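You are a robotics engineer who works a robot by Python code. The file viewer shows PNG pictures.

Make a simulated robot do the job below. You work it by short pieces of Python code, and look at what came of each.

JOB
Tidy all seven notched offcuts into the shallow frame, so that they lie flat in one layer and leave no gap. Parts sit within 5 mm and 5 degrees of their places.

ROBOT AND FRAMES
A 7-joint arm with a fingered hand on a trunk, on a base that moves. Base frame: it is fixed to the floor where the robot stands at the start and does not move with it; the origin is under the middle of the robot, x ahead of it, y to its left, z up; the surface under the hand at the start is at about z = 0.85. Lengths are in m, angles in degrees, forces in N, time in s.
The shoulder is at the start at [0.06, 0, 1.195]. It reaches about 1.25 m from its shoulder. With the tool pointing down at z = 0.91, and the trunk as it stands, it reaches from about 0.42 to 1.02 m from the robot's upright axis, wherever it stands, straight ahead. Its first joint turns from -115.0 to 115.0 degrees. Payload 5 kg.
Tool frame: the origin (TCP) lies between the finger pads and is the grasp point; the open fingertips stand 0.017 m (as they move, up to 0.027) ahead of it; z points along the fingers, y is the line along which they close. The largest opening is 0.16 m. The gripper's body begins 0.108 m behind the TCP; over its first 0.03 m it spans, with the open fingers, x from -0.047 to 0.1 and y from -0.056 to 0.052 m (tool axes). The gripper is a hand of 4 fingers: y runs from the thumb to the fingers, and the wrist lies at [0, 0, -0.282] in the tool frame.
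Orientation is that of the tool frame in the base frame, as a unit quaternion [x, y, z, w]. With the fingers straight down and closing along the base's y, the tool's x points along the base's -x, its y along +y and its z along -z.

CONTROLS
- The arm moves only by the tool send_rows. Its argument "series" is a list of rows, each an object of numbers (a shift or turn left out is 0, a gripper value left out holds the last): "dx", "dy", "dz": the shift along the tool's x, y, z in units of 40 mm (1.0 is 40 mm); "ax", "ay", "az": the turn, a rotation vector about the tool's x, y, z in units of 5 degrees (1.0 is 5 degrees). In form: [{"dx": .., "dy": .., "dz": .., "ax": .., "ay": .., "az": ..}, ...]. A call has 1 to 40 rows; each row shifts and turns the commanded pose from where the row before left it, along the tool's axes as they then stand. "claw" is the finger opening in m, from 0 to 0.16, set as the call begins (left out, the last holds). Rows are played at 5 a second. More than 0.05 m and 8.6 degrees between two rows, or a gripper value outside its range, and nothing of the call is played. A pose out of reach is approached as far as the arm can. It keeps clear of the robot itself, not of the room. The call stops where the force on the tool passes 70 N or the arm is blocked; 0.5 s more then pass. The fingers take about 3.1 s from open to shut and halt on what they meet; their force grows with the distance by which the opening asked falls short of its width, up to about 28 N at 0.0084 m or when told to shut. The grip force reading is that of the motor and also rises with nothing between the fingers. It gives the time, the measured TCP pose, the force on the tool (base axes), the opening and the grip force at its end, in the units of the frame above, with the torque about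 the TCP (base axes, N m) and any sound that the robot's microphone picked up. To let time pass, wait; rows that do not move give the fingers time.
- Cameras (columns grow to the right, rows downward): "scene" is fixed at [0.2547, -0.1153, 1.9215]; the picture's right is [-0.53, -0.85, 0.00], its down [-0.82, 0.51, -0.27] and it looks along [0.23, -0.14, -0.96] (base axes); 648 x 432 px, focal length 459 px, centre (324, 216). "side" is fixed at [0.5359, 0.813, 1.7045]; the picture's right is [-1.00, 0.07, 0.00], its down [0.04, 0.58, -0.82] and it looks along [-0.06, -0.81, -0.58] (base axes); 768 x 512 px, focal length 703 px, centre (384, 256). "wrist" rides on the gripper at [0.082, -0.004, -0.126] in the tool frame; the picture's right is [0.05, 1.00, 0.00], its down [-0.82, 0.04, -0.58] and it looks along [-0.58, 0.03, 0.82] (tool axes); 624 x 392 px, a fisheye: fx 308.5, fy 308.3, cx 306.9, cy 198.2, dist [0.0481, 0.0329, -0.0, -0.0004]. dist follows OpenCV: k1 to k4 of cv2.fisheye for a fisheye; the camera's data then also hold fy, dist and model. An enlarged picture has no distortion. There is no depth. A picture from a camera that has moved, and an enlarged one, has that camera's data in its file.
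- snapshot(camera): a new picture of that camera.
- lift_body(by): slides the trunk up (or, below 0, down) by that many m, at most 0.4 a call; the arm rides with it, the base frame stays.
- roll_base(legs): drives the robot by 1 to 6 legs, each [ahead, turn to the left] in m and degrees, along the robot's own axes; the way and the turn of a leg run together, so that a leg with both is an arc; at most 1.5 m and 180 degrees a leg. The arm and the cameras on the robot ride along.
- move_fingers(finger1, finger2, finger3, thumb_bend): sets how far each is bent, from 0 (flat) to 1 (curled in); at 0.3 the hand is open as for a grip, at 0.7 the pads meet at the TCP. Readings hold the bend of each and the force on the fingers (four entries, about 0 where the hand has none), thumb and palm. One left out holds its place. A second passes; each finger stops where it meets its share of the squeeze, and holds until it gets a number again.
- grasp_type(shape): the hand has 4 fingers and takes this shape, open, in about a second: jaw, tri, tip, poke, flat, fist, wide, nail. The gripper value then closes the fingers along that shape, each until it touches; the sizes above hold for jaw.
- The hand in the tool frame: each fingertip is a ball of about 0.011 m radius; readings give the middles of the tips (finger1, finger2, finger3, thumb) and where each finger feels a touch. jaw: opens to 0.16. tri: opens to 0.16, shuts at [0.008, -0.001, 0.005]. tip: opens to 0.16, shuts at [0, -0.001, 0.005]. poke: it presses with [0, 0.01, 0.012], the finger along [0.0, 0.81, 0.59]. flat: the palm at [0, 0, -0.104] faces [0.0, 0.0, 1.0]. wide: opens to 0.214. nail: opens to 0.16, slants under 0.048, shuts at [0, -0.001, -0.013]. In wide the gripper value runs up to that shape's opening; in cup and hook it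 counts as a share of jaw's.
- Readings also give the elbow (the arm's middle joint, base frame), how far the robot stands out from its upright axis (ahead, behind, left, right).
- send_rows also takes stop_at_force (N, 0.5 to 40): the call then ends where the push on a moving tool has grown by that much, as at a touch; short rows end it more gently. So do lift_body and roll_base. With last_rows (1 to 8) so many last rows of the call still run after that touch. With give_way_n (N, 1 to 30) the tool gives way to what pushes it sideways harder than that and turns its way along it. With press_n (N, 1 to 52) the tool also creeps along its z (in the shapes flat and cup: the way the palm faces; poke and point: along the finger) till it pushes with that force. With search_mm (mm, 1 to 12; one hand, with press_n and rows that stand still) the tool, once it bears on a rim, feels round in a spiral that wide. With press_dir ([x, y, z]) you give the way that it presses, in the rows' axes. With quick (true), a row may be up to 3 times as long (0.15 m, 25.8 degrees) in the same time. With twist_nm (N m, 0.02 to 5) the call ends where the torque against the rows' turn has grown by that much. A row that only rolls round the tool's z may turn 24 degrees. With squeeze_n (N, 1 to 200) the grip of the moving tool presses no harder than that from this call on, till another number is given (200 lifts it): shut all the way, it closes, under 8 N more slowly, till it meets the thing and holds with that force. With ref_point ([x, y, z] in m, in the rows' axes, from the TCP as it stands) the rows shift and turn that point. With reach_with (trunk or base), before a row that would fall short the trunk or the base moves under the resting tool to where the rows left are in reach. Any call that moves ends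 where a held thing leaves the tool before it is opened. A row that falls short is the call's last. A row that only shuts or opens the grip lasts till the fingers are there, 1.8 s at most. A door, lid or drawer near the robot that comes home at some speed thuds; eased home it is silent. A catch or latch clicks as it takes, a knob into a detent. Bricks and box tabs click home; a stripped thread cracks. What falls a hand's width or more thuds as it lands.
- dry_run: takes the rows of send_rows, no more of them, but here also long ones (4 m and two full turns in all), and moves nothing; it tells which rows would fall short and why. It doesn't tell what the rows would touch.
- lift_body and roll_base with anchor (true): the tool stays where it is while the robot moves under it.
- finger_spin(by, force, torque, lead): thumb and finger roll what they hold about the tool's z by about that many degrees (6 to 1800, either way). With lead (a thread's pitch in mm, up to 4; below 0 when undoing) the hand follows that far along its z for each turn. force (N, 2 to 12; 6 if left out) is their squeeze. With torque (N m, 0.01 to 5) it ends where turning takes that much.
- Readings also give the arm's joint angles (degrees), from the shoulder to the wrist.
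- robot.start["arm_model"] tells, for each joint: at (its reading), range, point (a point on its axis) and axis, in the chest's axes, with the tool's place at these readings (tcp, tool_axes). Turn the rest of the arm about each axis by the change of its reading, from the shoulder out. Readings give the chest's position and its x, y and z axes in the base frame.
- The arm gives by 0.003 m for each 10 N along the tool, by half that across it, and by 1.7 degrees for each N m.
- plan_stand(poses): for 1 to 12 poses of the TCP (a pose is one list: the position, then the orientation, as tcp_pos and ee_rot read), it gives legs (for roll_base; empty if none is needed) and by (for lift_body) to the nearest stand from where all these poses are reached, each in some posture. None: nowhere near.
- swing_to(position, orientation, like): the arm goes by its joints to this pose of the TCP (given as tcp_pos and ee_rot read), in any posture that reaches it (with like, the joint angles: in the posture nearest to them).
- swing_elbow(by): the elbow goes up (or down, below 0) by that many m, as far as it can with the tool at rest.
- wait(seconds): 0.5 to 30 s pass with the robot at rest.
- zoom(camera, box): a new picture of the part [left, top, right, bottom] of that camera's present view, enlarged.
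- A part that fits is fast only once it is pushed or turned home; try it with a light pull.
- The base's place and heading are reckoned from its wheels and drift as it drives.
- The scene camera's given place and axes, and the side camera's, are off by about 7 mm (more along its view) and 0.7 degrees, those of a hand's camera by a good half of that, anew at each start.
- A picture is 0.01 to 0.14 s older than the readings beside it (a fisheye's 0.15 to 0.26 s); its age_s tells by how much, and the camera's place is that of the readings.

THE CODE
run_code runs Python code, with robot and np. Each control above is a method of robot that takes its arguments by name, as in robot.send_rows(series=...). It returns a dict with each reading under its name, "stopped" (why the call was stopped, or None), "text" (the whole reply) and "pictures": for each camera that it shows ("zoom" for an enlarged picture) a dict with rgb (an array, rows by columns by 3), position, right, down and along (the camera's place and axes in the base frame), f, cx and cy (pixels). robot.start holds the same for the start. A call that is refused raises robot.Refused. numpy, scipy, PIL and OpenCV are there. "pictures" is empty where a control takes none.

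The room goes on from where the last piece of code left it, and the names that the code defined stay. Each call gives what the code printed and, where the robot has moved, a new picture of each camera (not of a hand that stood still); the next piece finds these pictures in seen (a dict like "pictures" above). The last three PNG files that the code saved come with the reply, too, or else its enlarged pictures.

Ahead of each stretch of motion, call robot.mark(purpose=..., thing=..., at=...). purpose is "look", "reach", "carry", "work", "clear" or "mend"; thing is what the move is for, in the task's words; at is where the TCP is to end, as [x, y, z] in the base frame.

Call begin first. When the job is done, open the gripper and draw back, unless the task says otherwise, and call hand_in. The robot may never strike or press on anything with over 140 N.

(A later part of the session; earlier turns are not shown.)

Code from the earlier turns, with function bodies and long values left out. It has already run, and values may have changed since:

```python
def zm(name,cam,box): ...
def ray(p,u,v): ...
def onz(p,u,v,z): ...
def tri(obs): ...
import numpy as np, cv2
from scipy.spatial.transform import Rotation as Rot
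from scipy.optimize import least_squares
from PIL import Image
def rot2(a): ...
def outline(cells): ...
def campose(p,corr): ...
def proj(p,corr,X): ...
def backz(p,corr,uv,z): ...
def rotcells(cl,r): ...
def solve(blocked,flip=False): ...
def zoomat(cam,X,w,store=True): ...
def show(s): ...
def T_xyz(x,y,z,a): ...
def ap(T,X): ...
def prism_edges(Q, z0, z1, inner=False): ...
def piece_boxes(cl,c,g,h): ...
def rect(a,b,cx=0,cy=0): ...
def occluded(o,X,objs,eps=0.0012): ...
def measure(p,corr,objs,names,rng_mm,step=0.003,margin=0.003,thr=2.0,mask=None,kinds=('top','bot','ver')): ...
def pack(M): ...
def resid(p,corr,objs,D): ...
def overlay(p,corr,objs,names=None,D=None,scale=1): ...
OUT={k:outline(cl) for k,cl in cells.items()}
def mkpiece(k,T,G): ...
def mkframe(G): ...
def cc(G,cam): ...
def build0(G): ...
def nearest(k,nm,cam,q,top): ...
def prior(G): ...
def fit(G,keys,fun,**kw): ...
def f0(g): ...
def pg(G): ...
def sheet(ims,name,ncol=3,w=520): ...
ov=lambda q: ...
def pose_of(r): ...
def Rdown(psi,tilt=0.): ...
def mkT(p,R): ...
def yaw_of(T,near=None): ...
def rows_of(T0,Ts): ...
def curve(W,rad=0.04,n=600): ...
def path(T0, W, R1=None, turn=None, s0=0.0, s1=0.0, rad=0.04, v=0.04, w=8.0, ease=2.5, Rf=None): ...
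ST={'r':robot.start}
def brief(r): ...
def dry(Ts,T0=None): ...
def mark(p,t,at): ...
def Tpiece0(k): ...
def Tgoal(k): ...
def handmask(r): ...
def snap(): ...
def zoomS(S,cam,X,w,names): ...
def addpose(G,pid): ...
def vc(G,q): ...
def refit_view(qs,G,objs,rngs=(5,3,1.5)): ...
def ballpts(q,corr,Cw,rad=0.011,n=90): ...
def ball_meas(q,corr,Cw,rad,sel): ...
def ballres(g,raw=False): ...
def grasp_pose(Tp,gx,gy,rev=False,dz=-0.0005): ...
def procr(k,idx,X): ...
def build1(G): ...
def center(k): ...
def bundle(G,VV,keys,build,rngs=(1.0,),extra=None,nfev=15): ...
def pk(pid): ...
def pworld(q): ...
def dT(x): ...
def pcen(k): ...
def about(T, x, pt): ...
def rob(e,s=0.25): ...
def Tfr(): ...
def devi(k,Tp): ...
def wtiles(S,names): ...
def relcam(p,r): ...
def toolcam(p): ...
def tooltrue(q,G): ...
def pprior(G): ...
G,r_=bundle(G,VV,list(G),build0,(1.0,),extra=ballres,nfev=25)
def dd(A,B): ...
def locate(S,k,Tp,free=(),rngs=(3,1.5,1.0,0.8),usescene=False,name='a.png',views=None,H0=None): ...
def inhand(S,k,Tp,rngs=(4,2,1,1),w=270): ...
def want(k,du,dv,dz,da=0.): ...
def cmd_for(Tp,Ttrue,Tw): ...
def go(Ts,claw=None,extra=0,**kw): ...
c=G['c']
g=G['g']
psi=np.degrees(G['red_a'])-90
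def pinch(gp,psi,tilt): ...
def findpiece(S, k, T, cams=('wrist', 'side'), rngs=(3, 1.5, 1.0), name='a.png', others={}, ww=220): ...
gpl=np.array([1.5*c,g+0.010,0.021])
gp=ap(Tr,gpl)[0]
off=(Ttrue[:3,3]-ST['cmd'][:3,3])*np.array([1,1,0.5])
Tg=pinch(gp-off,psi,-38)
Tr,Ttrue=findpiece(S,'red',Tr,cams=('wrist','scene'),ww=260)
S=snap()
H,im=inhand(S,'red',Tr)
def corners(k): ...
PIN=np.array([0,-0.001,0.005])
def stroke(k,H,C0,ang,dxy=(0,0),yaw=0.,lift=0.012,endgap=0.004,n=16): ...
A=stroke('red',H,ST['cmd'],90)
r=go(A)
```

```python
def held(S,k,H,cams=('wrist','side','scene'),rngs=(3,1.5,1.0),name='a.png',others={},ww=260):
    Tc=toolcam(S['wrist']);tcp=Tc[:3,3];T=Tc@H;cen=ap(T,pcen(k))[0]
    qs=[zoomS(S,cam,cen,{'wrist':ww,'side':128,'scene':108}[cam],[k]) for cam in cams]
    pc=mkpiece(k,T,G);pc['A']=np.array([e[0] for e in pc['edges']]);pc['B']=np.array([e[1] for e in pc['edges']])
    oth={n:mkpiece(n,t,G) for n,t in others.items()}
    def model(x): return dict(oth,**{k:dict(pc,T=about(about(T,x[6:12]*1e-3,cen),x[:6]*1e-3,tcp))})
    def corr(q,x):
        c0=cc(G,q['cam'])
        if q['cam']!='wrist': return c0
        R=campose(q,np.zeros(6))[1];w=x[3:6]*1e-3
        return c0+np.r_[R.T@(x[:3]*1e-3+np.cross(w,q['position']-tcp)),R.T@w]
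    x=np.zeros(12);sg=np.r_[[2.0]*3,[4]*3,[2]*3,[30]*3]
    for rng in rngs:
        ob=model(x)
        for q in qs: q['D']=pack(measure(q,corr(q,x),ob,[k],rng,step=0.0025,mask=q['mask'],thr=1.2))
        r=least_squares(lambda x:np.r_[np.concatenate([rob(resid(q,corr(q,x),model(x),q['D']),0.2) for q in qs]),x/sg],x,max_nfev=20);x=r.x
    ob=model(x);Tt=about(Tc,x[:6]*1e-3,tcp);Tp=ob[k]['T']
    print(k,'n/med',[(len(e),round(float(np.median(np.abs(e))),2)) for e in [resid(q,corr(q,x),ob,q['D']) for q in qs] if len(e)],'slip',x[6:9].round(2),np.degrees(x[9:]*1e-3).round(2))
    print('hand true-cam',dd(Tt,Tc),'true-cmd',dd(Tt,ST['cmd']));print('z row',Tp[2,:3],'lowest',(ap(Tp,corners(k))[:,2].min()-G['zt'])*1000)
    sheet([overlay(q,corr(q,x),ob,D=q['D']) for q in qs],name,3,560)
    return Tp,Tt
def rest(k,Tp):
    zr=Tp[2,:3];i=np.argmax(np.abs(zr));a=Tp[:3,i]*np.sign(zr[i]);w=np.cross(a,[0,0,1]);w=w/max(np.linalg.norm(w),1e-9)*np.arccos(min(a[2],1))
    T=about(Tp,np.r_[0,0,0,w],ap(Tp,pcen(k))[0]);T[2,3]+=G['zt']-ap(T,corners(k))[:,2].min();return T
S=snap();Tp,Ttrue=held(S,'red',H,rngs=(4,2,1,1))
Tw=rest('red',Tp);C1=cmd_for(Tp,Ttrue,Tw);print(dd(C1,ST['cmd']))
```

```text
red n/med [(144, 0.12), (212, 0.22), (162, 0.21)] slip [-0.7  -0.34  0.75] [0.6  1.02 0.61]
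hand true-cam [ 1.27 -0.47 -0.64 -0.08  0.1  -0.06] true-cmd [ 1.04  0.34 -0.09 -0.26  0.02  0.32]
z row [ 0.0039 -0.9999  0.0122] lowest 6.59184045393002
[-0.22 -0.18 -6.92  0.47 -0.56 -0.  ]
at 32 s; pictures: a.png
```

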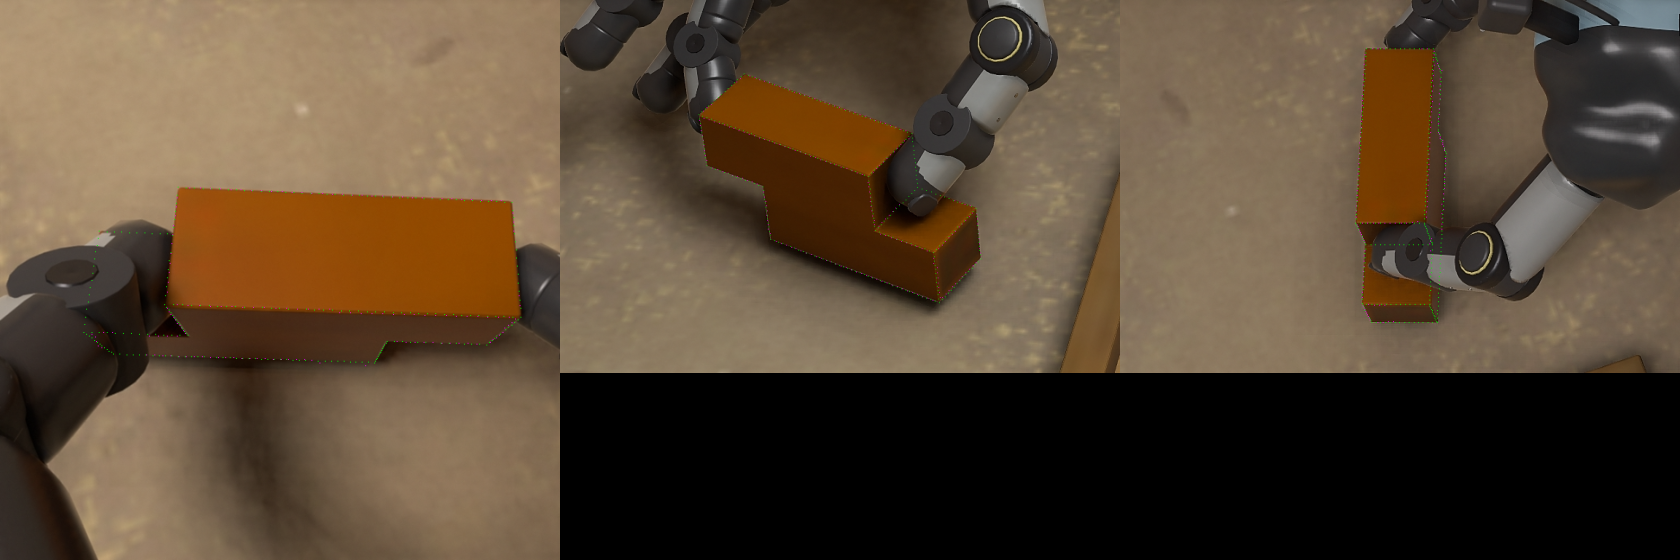

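```python
C2=C1.copy();C2[2,3]-=0.0012
Cm=C1.copy();Cm[2,3]+=0.002
mark('work','red offcut',C1[:3,3])
r=go([Cm,C2],stop_at_force=2.0)
r=go([],claw=0.106,extra=1)
S=snap();Tr,Ttrue=findpiece(S,'red',Tw,cams=('wrist','side','scene'),ww=260)
```

```text
t 33.3 stop stopped in row 2: the force on the tool changed by as much as was asked; the commanded pose now lies on the row's line, as far along as the tool got tcp [ 0.6772 -0.2051  0.8976] yaw 56.87 z [ 0.4367  0.6653 -0.6055] F [-0.1, 0.9, 0.1] M [-0.01, -0.01, -0.04] w 0.0916 gf 22.1
  q [48.1, 51.3, 12.4, 106.7, 61.4, 50.4, -59.1] elbow [0.3432, -0.3033, 1.4743] chest [-0.0007, 0.0003, 1.1935] ff [0.0, 21.0, 0.0, 0.1, 20.9, 0.0]
  tips [[0.0308, 0.0957, 0.0036], [-0.0001, 0.0488, 0.0061], [-0.0301, 0.0948, 0.0051], [-0.0008, -0.0556, 0.0043]]
  rows 2 read-cmd [ 0.36  1.44  0.94  0.04 -0.   -0.05] touch [None, [0.0, 0.0404, 0.0058], None, [0.0001, -0.0462, 0.0046]] meanF None
t 34.8 stop None tcp [ 0.6771 -0.2052  0.8975] yaw 56.87 z [ 0.4367  0.6653 -0.6055] F [-0.4, 0.1, 0.0] M [0.01, 0.04, 0.02] w 0.1092 gf 0.1
  q [48.1, 51.4, 12.4, 106.7, 61.4, 50.4, -59.0] elbow [0.3432, -0.3033, 1.4743] chest [-0.0007, 0.0002, 1.1935] ff [0.1, 0.1, 0.1, 0.0, 0.0, 0.1]
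  tips [[0.0295, 0.1189, -0.009], [0.0004, 0.0637, 0.007], [-0.0294, 0.1187, -0.0089], [0.0002, -0.072, 0.004]]
  rows 1 read-cmd [ 0.26  1.34  0.7   0.04 -0.   -0.05] touch None meanF [0.01, 0.15, 0.31]
red n/med [(173, 0.16), (224, 0.2), (191, 0.27)] moved [-0.42  0.22] 0.14
hand true-cam [ 0.07  0.59  0.34  0.07 -0.03 -0.01] true-cmd [ 0.5   0.49  0.58 -0.07 -0.04 -0.1 ]
at 35 s; pictures: scene, wrist, side, a.png
```

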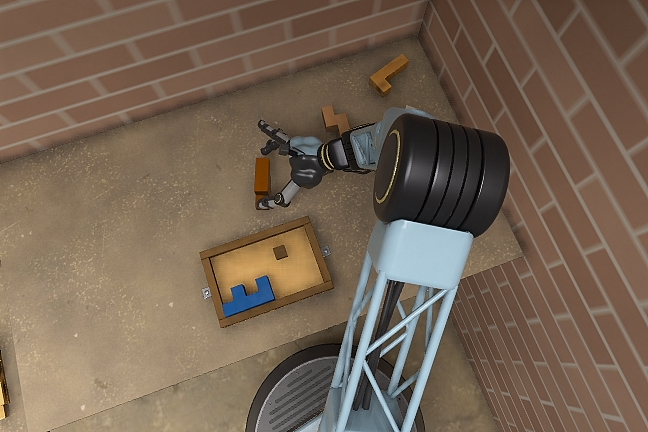

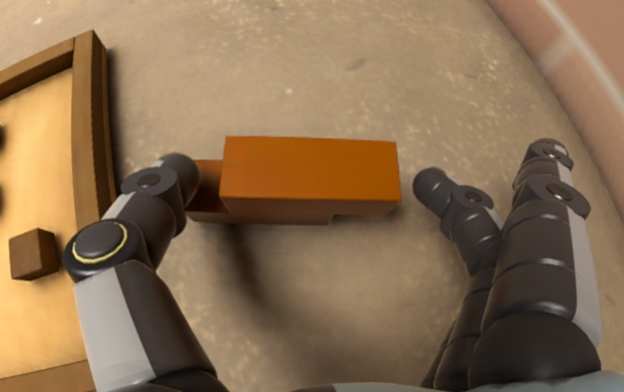

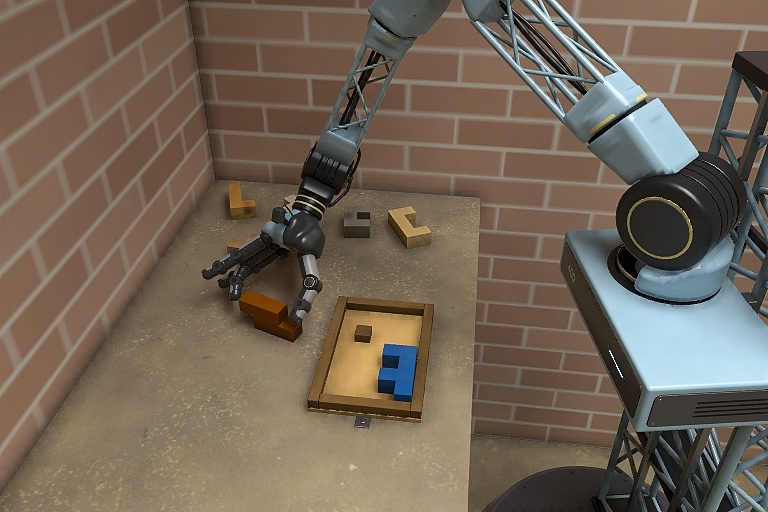

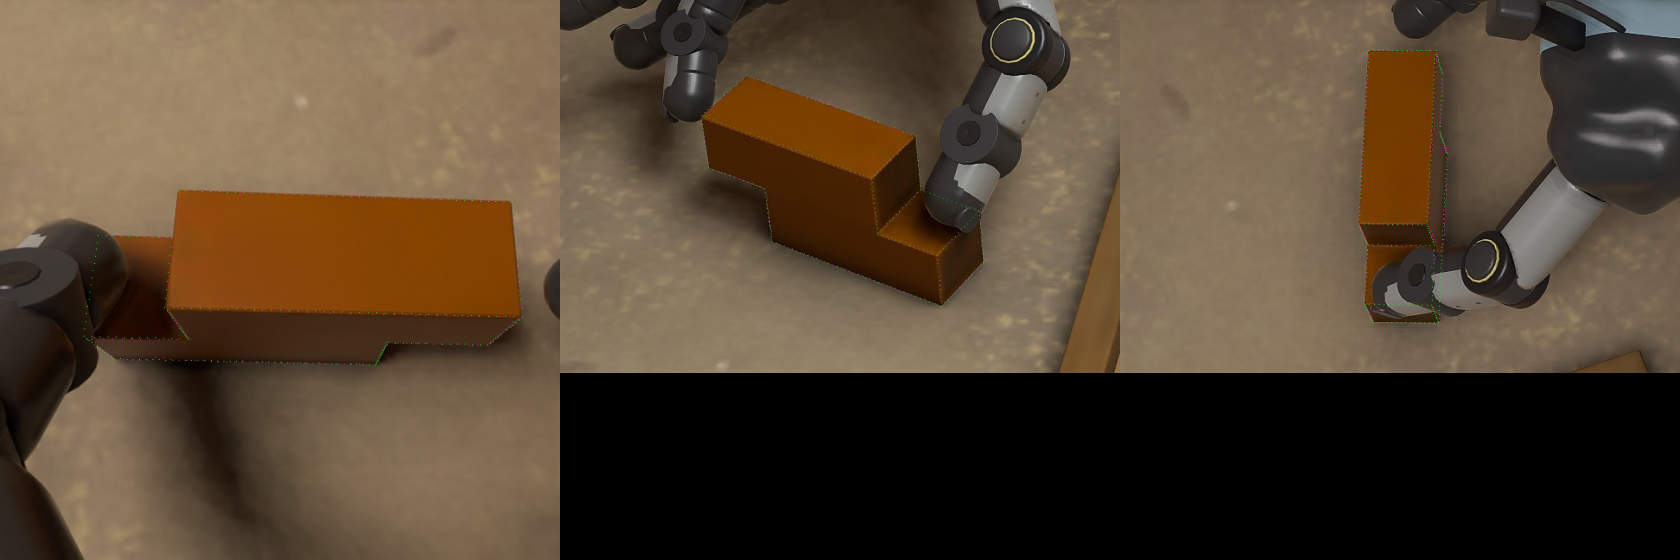

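```python
def swing(C0,p1,psi1,tilt0,tilt1,bump=0.008,w=7.5):
    n=int(np.ceil(abs(tilt1-tilt0)/w+3));k=np.arange(n)+0.5;sp=np.minimum(1,np.minimum(k,n-k)/3);f=np.cumsum(sp)/sp.sum()
    p0=ap(C0,PIN)[0];R0=C0[:3,:3];rem=Rot.from_matrix(R0.T@Rdown(psi1,tilt1)).as_rotvec();out=[]
    for i,a in enumerate(f):
        R=R0@Rot.from_rotvec(rem*a).as_matrix();p=p0+(p1-p0)*a+[0,0,bump*max(np.sin(np.pi*a),0)**0.6]
        out.append(mkT(p-R@PIN,R))
    return out
psi=np.degrees(np.arctan2(Tr[1,0],Tr[0,0]))-90
gpl=np.array([1.5*c,g+0.0095,0.009]);gp=ap(Tr,gpl)[0]
off=np.array([0.0012,0.003,-0.0015])
A=swing(ST['cmd'],gp-off,psi,52,-52);print(psi,len(A),A[-1][:3,3])
mark('work','red offcut',A[-1][:3,3])
r=go(A)
S=snap();Tr,Ttrue=findpiece(S,'red',Tr,cams=('wrist','scene'),ww=260)
print('pinch in piece',ap(np.linalg.inv(Tr)@Ttrue,PIN)*1000,gpl*1000)
```

```text
57.865717919062945 17 [ 0.6849 -0.1928  0.8991]
t 38.7 stop None tcp [ 0.6853 -0.19    0.9021] yaw 57.90 z [-0.4171 -0.6664 -0.6181] F [0.7, -0.1, -0.1] M [0.02, -0.02, 0.0] w 0.1056 gf 0.1
  q [-24.3, 64.8, -37.9, 87.6, -11.2, 63.0, 36.5] elbow [0.4937, 0.1713, 1.375] chest [0.0001, -0.0002, 1.1933] ff [0.1, 0.0, 0.0, 0.0, 0.0, 0.1]
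  tips [[0.0295, 0.1255, -0.015], [0.0004, 0.0637, 0.007], [-0.0297, 0.123, -0.0127], [0.0003, -0.0658, 0.0034]]
  rows 17 read-cmd [ 0.39  2.77  2.98  0.11 -0.16  0.03] touch None meanF None
red n/med [(121, 0.08), (209, 0.14)] moved [-0.32 -0.36] 0.2
hand true-cam [ 3.18  2.18 -0.69 -0.01 -0.02  0.05] true-cmd [ 2.59  3.01 -0.38  0.04 -0.16  0.12]
pinch in piece [[42.2256  9.0276  7.8285]] [43.5185 10.1416  9.    ]
at 39 s; pictures: scene, wrist, side, a.png
```

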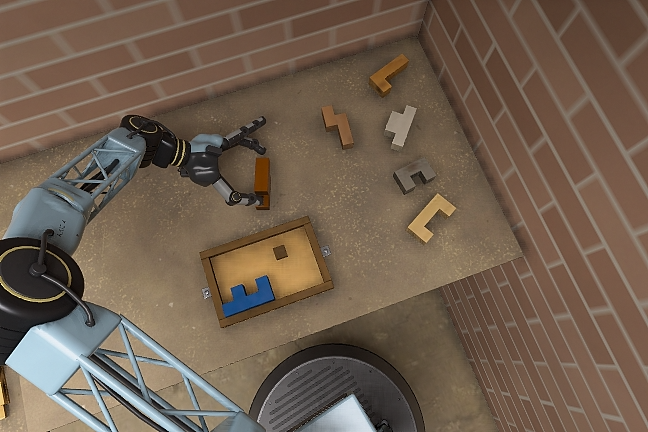

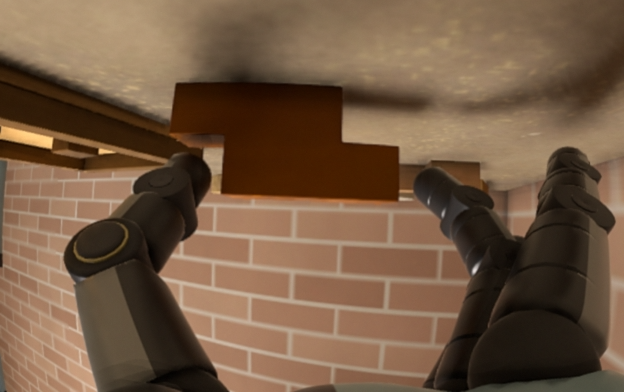

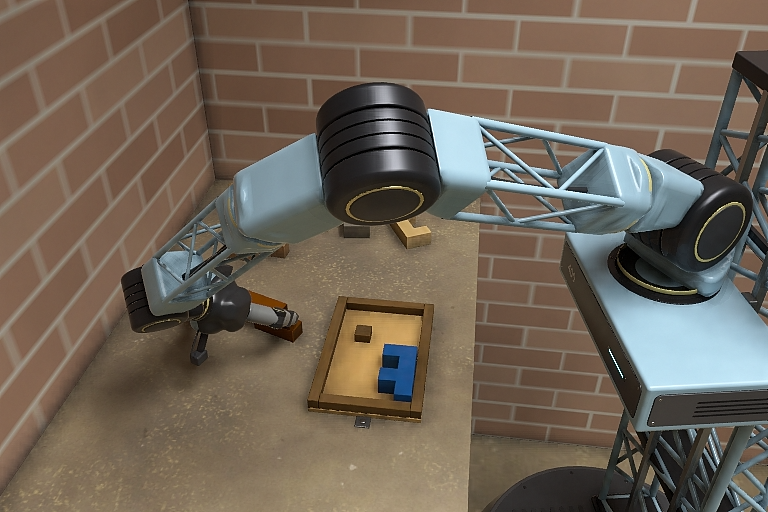

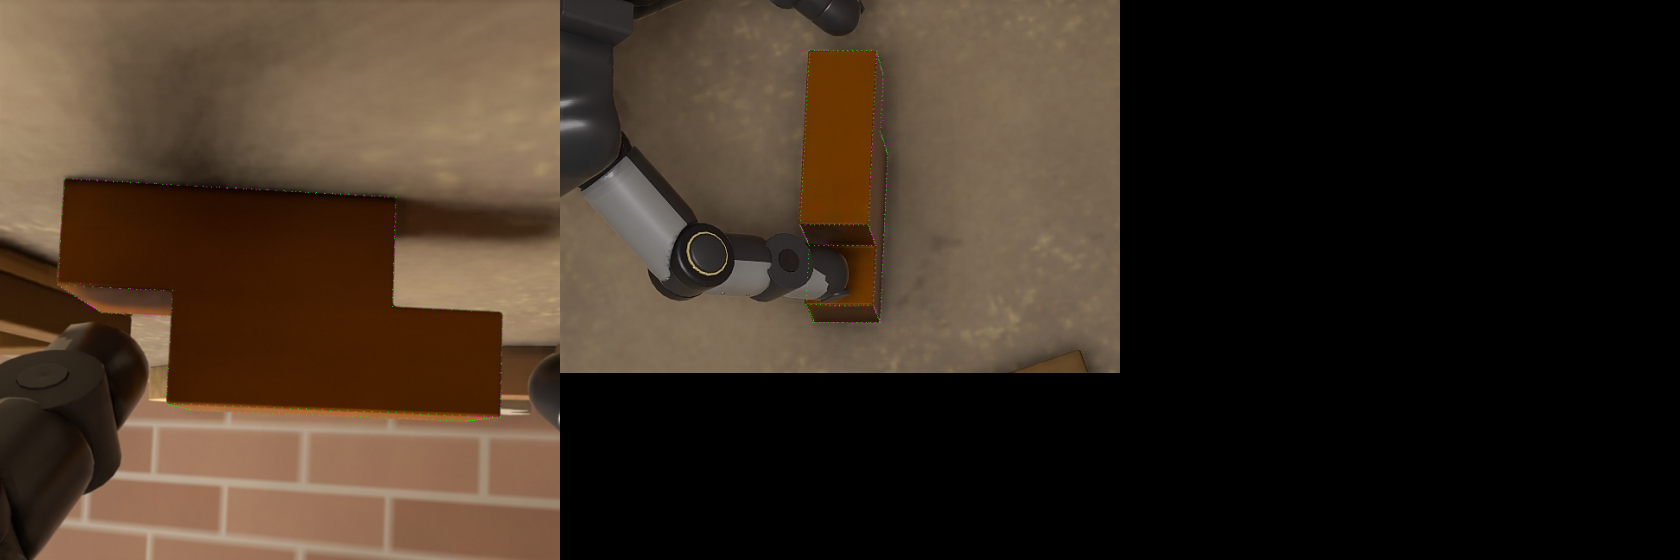

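```python
r=go([],claw=0.074,extra=1,squeeze_n=22)
S=snap();H,im=inhand(S,'red',Tr);Image.fromarray(im).save('a.png')
```

```text
t 40.2 stop None tcp [ 0.6855 -0.1901  0.9018] yaw 57.90 z [-0.4171 -0.6664 -0.6181] F [0.7, -0.9, -0.3] M [-0.02, 0.03, 0.01] w 0.0793 gf 20.0
  q [-24.3, 64.8, -37.9, 87.6, -11.2, 63.0, 36.4] elbow [0.4968, 0.1694, 1.3775] chest [0.0002, -0.0001, 1.1932] ff [0.0, 20.3, 0.0, 0.1, 20.3, 0.0]
  tips [[0.0294, 0.1127, -0.0063], [-0.0002, 0.0466, 0.0059], [-0.0301, 0.113, -0.0054], [-0.0001, -0.0559, 0.0042]]
  rows 1 read-cmd [ 0.59  2.67  2.68  0.11 -0.16  0.03] touch [None, [0.0002, 0.0389, 0.006], None, [0.0007, -0.0473, 0.0042]] meanF [0.22, -0.14, 0.19]
inhand n 134 med 0.08919660720112992 centre in tool mm [ 10.5551 -18.2103  24.3424] axes x [-0.0024 -1.     -0.0067] z [-0.5994 -0.0039  0.8005]
at 40 s; pictures: scene, wrist, side, a.png
```

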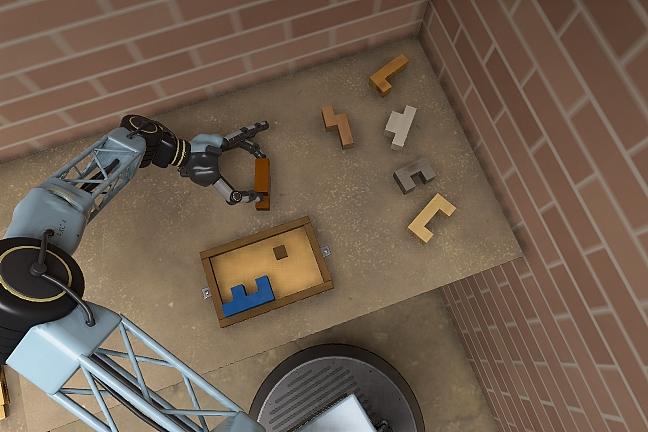

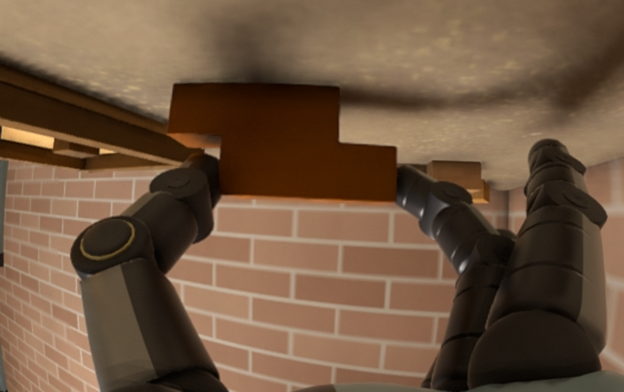

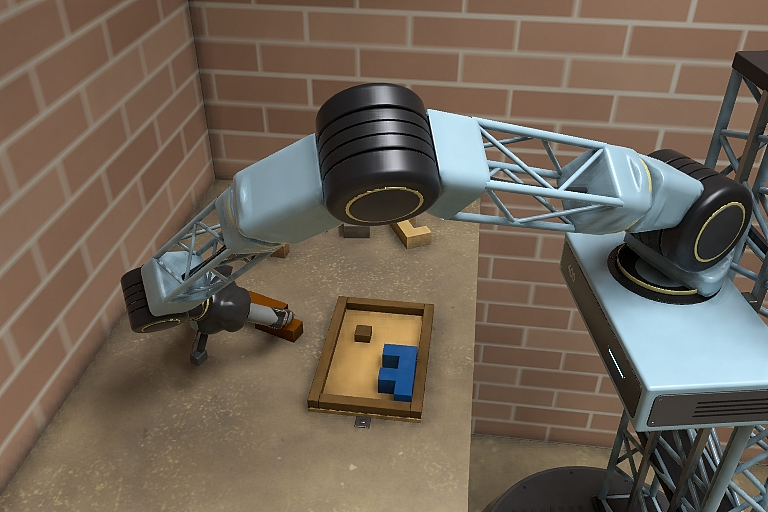

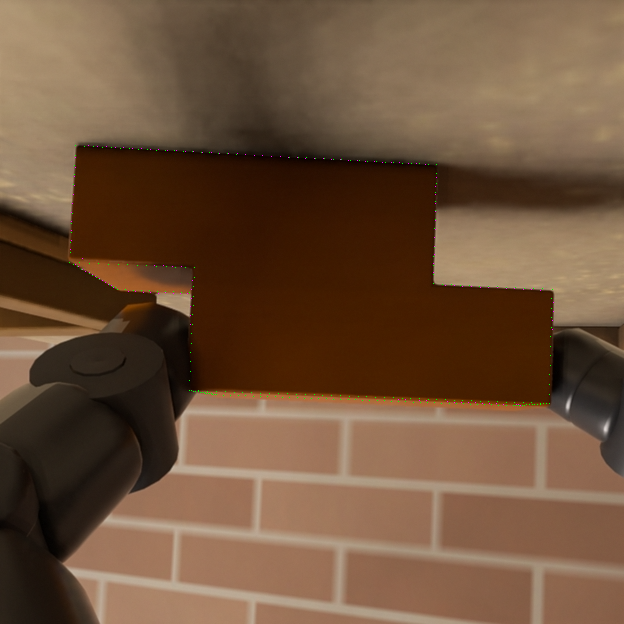

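```python
A=stroke('red',H,ST['cmd'],89,lift=0.012,endgap=0.008)
mark('work','red offcut',A[-1][:3,3])
r=go(A)
S=snap();Tp,Ttrue=held(S,'red',H,rngs=(4,2,1,1))
Tw=rest('red',Tp);C1=cmd_for(Tp,Ttrue,Tw);print(dd(C1,ST['cmd']));print('tips z above table',(ap(Ttrue,r['fingertips'])[:,2]-G['zt'])*1000)
```

```text
t 43.9 stop None tcp [ 0.6832 -0.1975  0.8866] yaw 58.09 z [ 0.3193  0.5076 -0.8003] F [0.3, -0.1, -0.7] M [-0.05, 0.01, -0.02] w 0.079 gf 16.8
  q [38.9, 46.6, 8.1, 107.6, 53.0, 40.1, -47.2] elbow [0.3677, -0.2441, 1.5026] chest [-0.0006, 0.0003, 1.1933] ff [0.1, 16.4, 0.0, 0.0, 16.4, 0.1]
  tips [[0.0301, 0.0956, 0.0053], [-0.0002, 0.0466, 0.0059], [-0.0308, 0.1029, 0.0019], [-0.0001, -0.0559, 0.0042]]
  rows 16 read-cmd [ 1.99  1.16  2.72 -0.23 -0.08  0.23] touch [None, [0.0002, 0.0388, 0.0062], None, [0.0, -0.0468, 0.004]] meanF None
red n/med [(130, 0.1), (196, 0.09), (131, 0.14)] slip [-0.01 -0.38  0.34] [-2.23  1.06 -0.33]
hand true-cam [ 1.16 -1.27 -0.02 -0.05 -0.    0.13] true-cmd [ 1.29 -0.08  2.12 -0.32 -0.19  0.32]
z row [-0.0066 -0.0429 -0.9991] lowest 8.678822899836014
[ -0.21  -0.49 -11.36   2.29  -0.97  -0.  ]
tips z above table [53.04   34.1188 19.3024 34.953 ]
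at 44 s; pictures: scene, wrist, side, a.png
```

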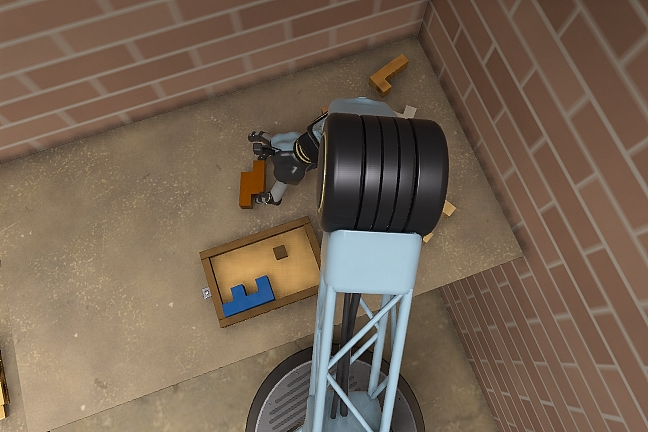

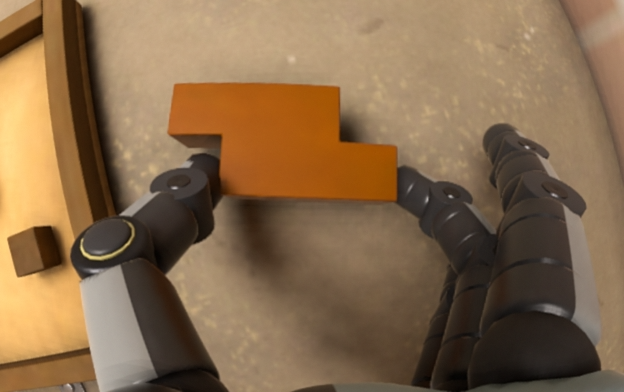

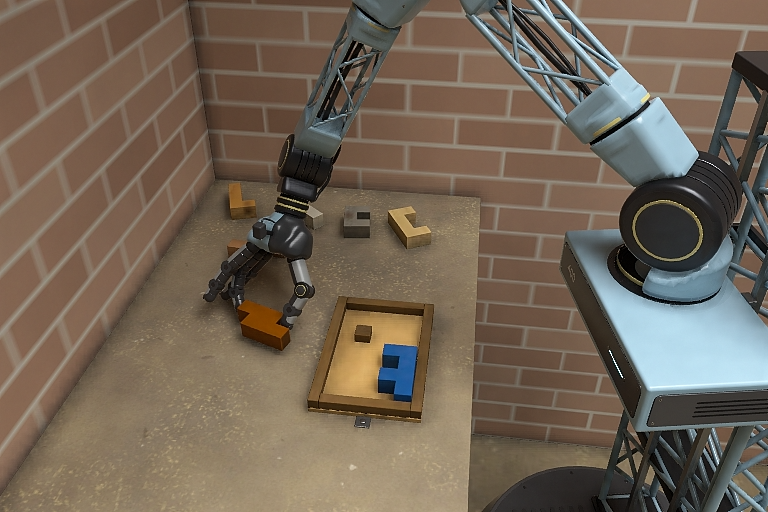

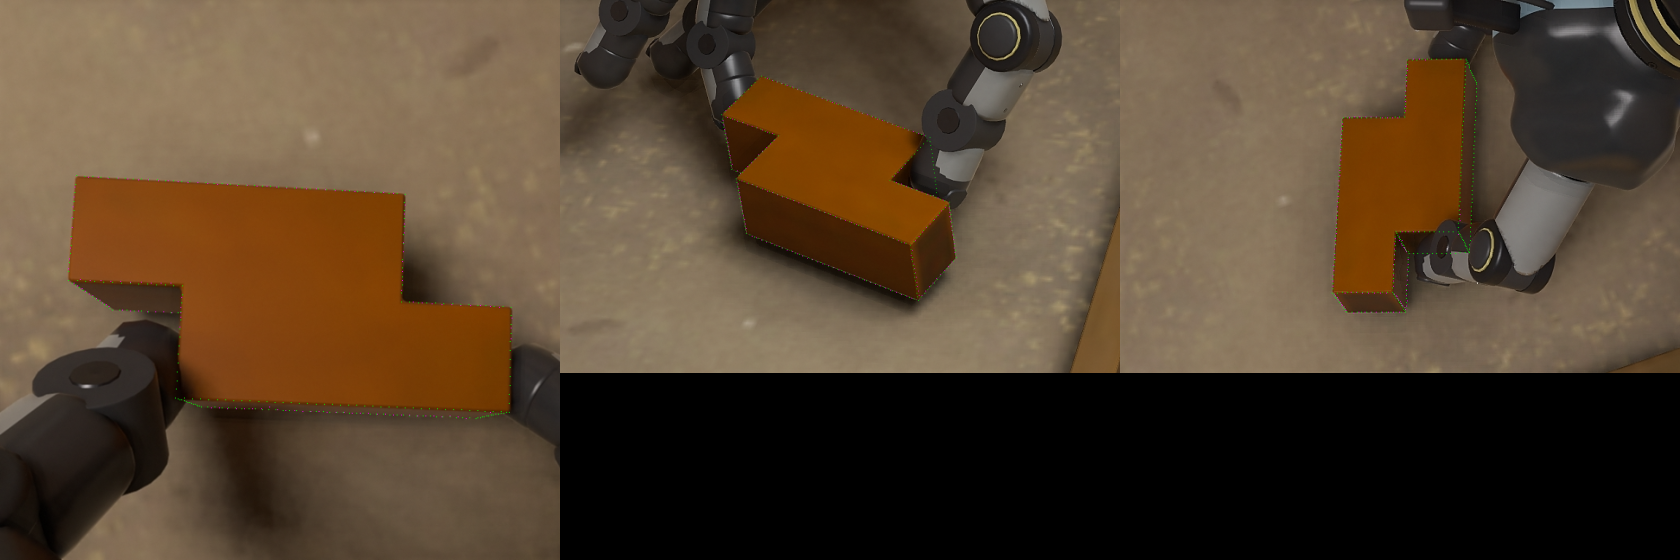

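```python
C0=ST['cmd'];pp=ap(C0,PIN)[0];R1=C0[:3,:3]@Rot.from_rotvec([0,np.radians(-2.5),0]).as_matrix()
A=[mkT(pp+[0,0,-0.005]-R1@PIN,R1),mkT(pp+[0,0,-0.0092]-R1@PIN,R1)]
mark('work','red offcut',A[-1][:3,3])
r=go(A,stop_at_force=2.5)
r=go([],claw=0.11,extra=1)
S=snap();Tr,Ttrue=findpiece(S,'red',Tw,cams=('wrist','side','scene'),ww=260,rngs=(4,2,1))
print(Tr)
```

```text
t 45.1 stop stopped in row 2: the force on the tool changed by as much as was asked; the commanded pose now lies on the row's line, as far along as the tool got tcp [ 0.6825 -0.1964  0.8781] yaw 58.26 z [ 0.2997  0.4819 -0.8233] F [0.6, -0.5, 2.2] M [-0.01, 0.01, -0.01] w 0.0794 gf 17.6
  q [37.4, 46.8, 7.2, 107.6, 52.0, 38.5, -45.8] elbow [0.374, -0.2338, 1.5043] chest [-0.0007, 0.0001, 1.1933] ff [0.0, 17.2, 0.8, 0.1, 17.2, 0.0]
  tips [[0.0301, 0.0956, 0.0053], [-0.0002, 0.0466, 0.0059], [-0.0308, 0.1029, 0.0019], [-0.0001, -0.0559, 0.0042]]
  rows 2 read-cmd [ 1.19  2.11  3.3   0.02 -0.12  0.39] touch [None, [0.0, 0.0388, 0.0061], [-0.036, 0.1033, 0.0098], [0.0007, -0.047, 0.0046]] meanF None
t 46.8 stop None tcp [ 0.6825 -0.1964  0.8779] yaw 58.16 z [ 0.3003  0.4819 -0.8232] F [0.2, -0.3, 0.9] M [0.01, 0.0, 0.0] w 0.1107 gf 0.2
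  q [37.3, 46.8, 7.1, 107.6, 52.0, 38.6, -45.7] elbow [0.374, -0.2338, 1.5043] chest [-0.0007, 0.0001, 1.1933] ff [0.0, 0.0, 0.0, 0.0, 0.0, 0.0]
  tips [[0.0305, 0.1238, -0.0144], [-0.0004, 0.0651, 0.0062], [-0.0305, 0.1223, -0.0125], [0.0, -0.0674, 0.0044]]
  rows 1 read-cmd [ 1.19  2.11  0.6   0.05 -0.1   0.29] touch None meanF [0.14, 0.0, 0.35]
red n/med [(141, 0.07), (212, 0.13), (90, 0.17)] moved [-0.79  0.11] 0.5
hand true-cam [ 0.98 -0.51  0.02  0.02 -0.04  0.06] true-cmd [ 0.41  1.05 -0.36  0.03 -0.13  0.44]
[[-0.8544  0.5196  0.      0.7129]
 [ 0.5196  0.8544  0.     -0.2248]
 [ 0.      0.     -1.      0.8783]
 [ 0.      0.      0.      1.    ]]
at 47 s; pictures: scene, wrist, side, a.png
```

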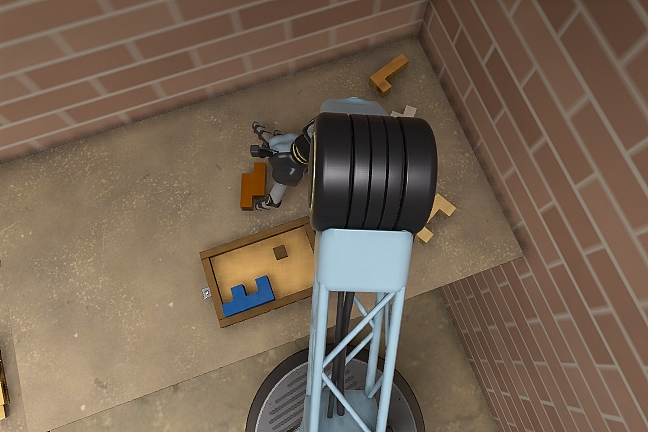

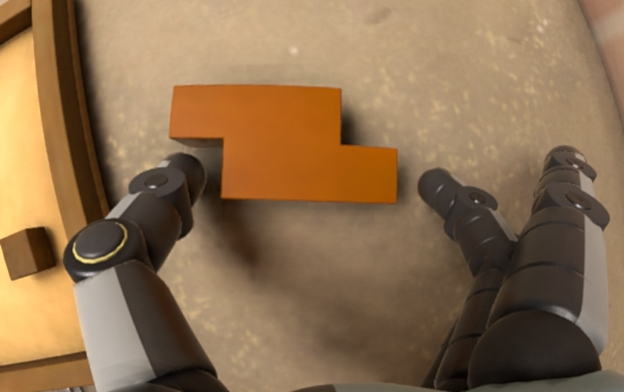

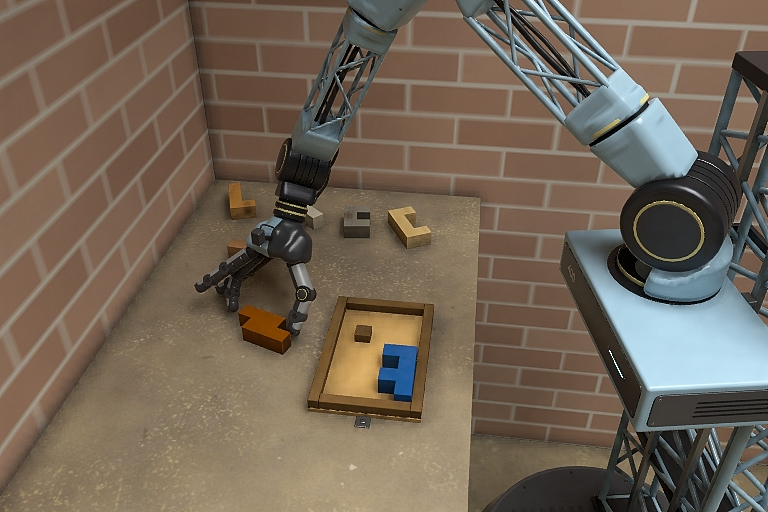

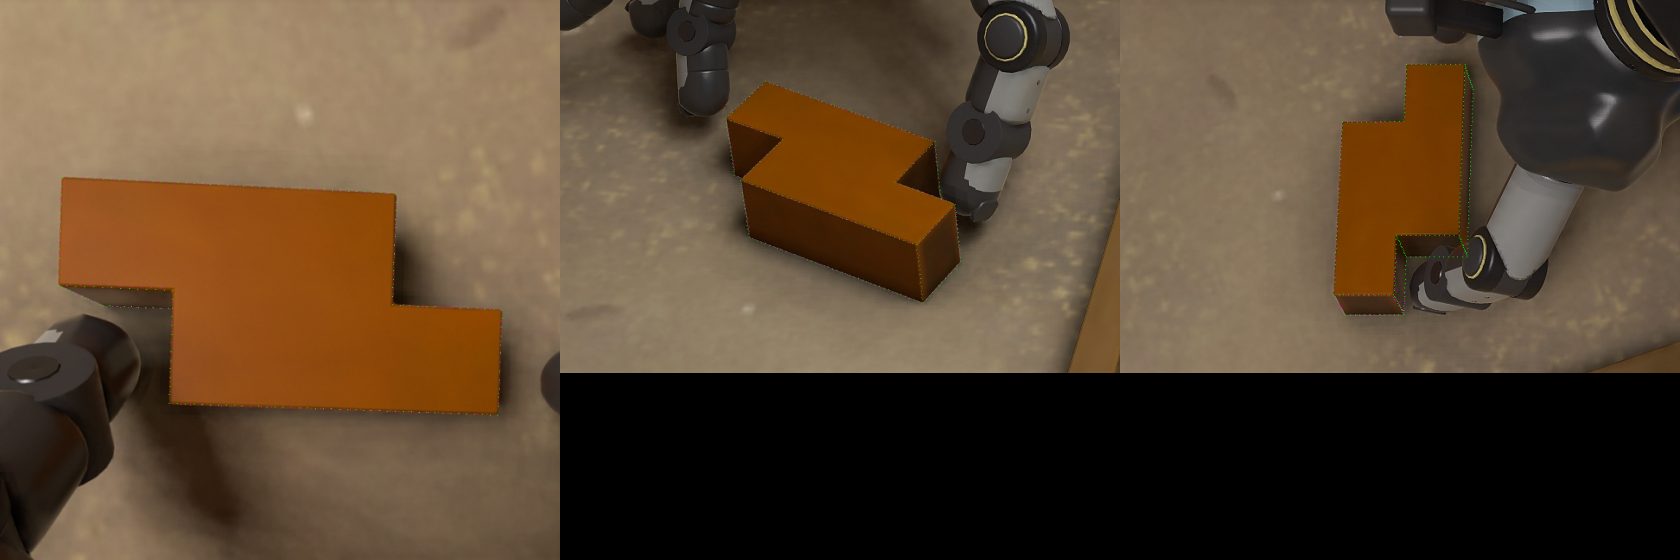

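```python
Tr=Tr@T_xyz(4*c,2*c,0,np.pi)   # the S shape is the same after a half turn
Tg=grasp_pose(Tr,1.5,1.0,dz=0.001);print(yaw_of(Tg,148),Tg[:3,3])
T0=ST['cmd'];p0=T0[:3,3];p1=Tg[:3,3]+[0,0,0.045]
A=path(T0,[p0+[-0.004,-0.006,0.05],p1+[0,0,0.012],p1],Tg[:3,:3],turn=yaw_of(Tg,148)-yaw_of(T0,58),s0=0.03,s1=0.002,rad=0.025,v=0.025,w=8,ease=2.5)
print(len(A))
mark('reach','red offcut',Tg[:3,3])
r=go(A,claw=0.16)
r=robot.grasp_type(shape='jaw');ST['r']=r;brief(r)
S=snap();Tr,Ttrue=findpiece(S,'red',Tr,cams=('wrist','side'),ww=220)
```

```text
148.69650442359574 [ 0.666  -0.1623  0.8793]
16
t 50.4 stop None tcp [ 0.6682 -0.1596  0.9236] yaw 148.90 z [-0.0019  0.0005 -1.    ] F [-0.4, 0.0, -0.1] M [0.0, 0.01, 0.04] w 0.1593 gf 0.0
  q [15.7, 37.3, 1.2, 108.8, -1.4, 34.1, -72.5] elbow [0.3867, -0.0908, 1.5639] chest [-0.0004, 0.0003, 1.1935] ff [0.0, 0.0, 0.0, 0.0, 0.0, 0.1]
  tips [[0.0308, 0.1219, -0.0122], [-0.0001, 0.0917, 0.0052], [-0.03, 0.1248, -0.0155], [-0.0002, -0.0923, 0.0038]]
  rows 16 read-cmd [ 2.15  2.73 -0.73  0.03  0.11  0.2 ] touch None meanF None
t 51.3 stop None tcp [ 0.668  -0.1599  0.924 ] yaw 148.79 z [-0.0019  0.0005 -1.    ] F [-0.4, 0.5, 0.0] M [0.05, 0.01, -0.01] w 0.1589 gf 0.1
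  q [15.7, 37.3, 1.2, 108.8, -1.4, 34.1, -72.4] elbow [0.3867, -0.0908, 1.5639] chest [-0.0007, 0.0002, 1.1935] ff [0.0, 0.0, 0.1, 0.0, 0.1, 0.1]
  tips [[0.0299, 0.0921, 0.0051], [-0.0001, 0.0917, 0.0052], [-0.0297, 0.0922, 0.0058], [-0.0002, -0.0923, 0.0038]]
red n/med [(163, 0.08), (131, 0.13)] moved [ 0.15 -0.1 ] -0.01
hand true-cam [0.43 0.64 0.05 0.02 0.01 0.06] true-cmd [ 0.68  1.17 -0.67 -0.    0.34  0.17]
at 51 s; pictures: scene, wrist, side, a.png
```

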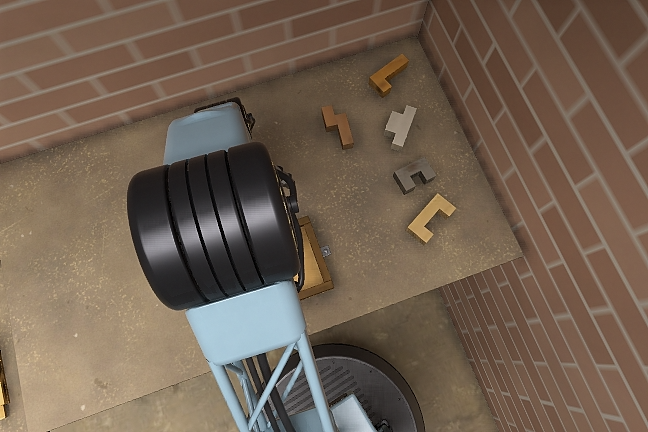

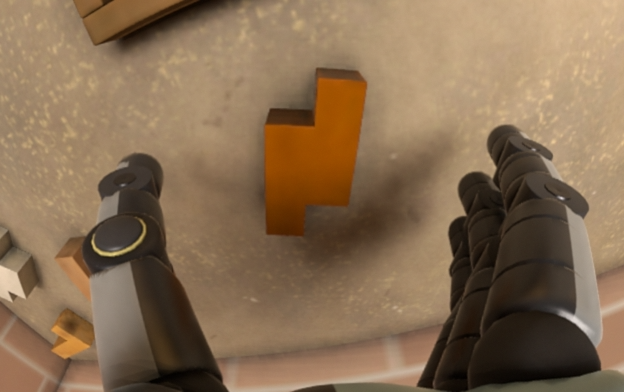

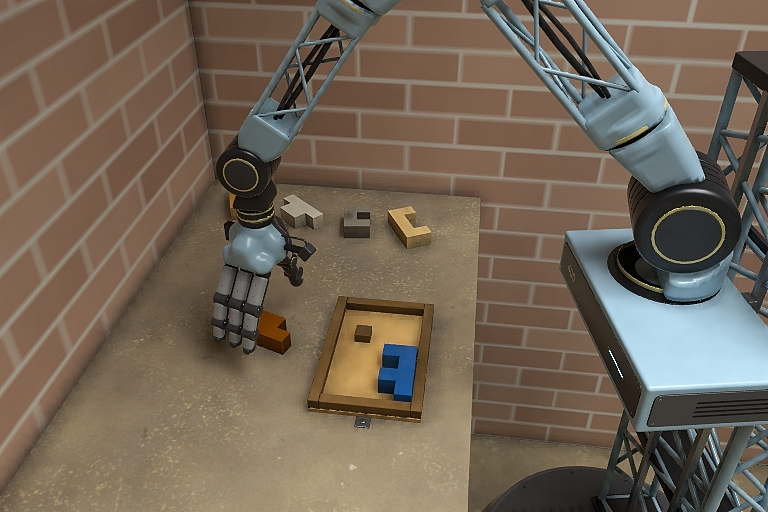

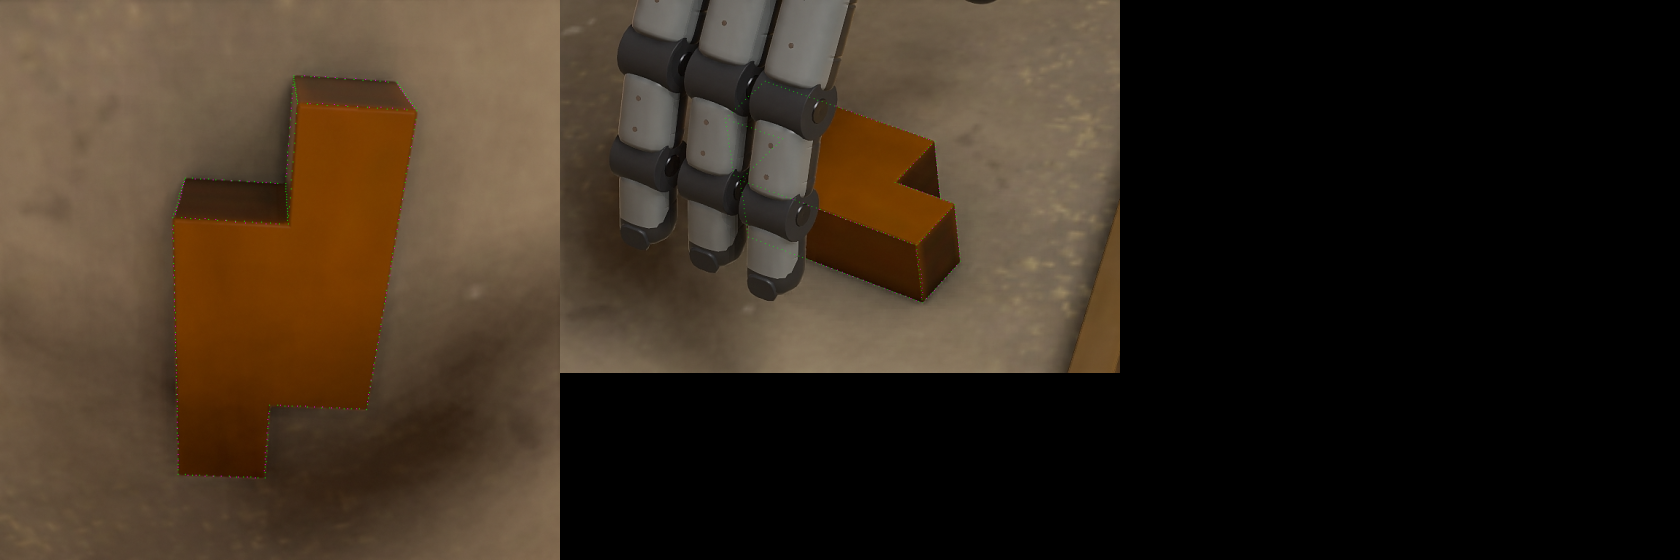

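```python
def descend(k,Tk,Tg,Ttrue,claw,thing,v=0.011,cams=('wrist','side'),others={}):
    off=(Ttrue[:3,3]-ST['cmd'][:3,3])*0.8;p=Tg[:3,3]-off
    mark('reach',thing,Tg[:3,3])
    r=go(path(ST['cmd'],[p+[0,0,0.026],p],Tg[:3,:3],s1=0.02,v=v,ease=2),claw=claw)
    S=snap();Tk,Tt=findpiece(S,k,Tk,cams=cams,ww=270,others=others)
    print('true-want',dd(Tt,Tg),'tcp over top mm',(Tt[2,3]-G['zt']-G['h'])*1000)
    return Tk,Tt
Tg=grasp_pose(Tr,1.5,1.0,dz=0.0008)
Tr,Ttrue=descend('red',Tr,Tg,Ttrue,0.075,'red offcut',v=0.008)
```

```text
t 53.4 stop None tcp [ 0.6681 -0.1611  0.8792] yaw 148.79 z [-0.0019  0.0005 -1.    ] F [0.2, -0.3, -0.3] M [-0.03, 0.0, 0.02] w 0.075 gf 0.0
  q [15.9, 41.4, 1.3, 108.7, -1.8, 30.2, -72.2] elbow [0.4072, -0.1022, 1.5397] chest [-0.0007, 0.0002, 1.1935] ff [0.0, 0.0, 0.1, 0.0, 0.0, 0.0]
  tips [[0.0297, 0.0459, 0.0059], [0.0001, 0.046, 0.007], [-0.0297, 0.0466, 0.0054], [0.0, -0.0523, 0.004]]
  rows 8 read-cmd [ 2.44  2.27 -0.47  0.03  0.11  0.09] touch None meanF None
red n/med [(174, 0.11), (98, 0.15)] moved [0.04 0.01] 0.02
hand true-cam [-0.37  0.45 -0.51  0.    0.04  0.08] true-cmd [ 0.48  0.5  -0.39 -0.01  0.22  0.16]
true-want [-0.06 -0.44  0.15 -0.01  0.22  0.16] tcp over top mm 0.9520579804938103
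at 53 s; pictures: scene, wrist, side, a.png
```

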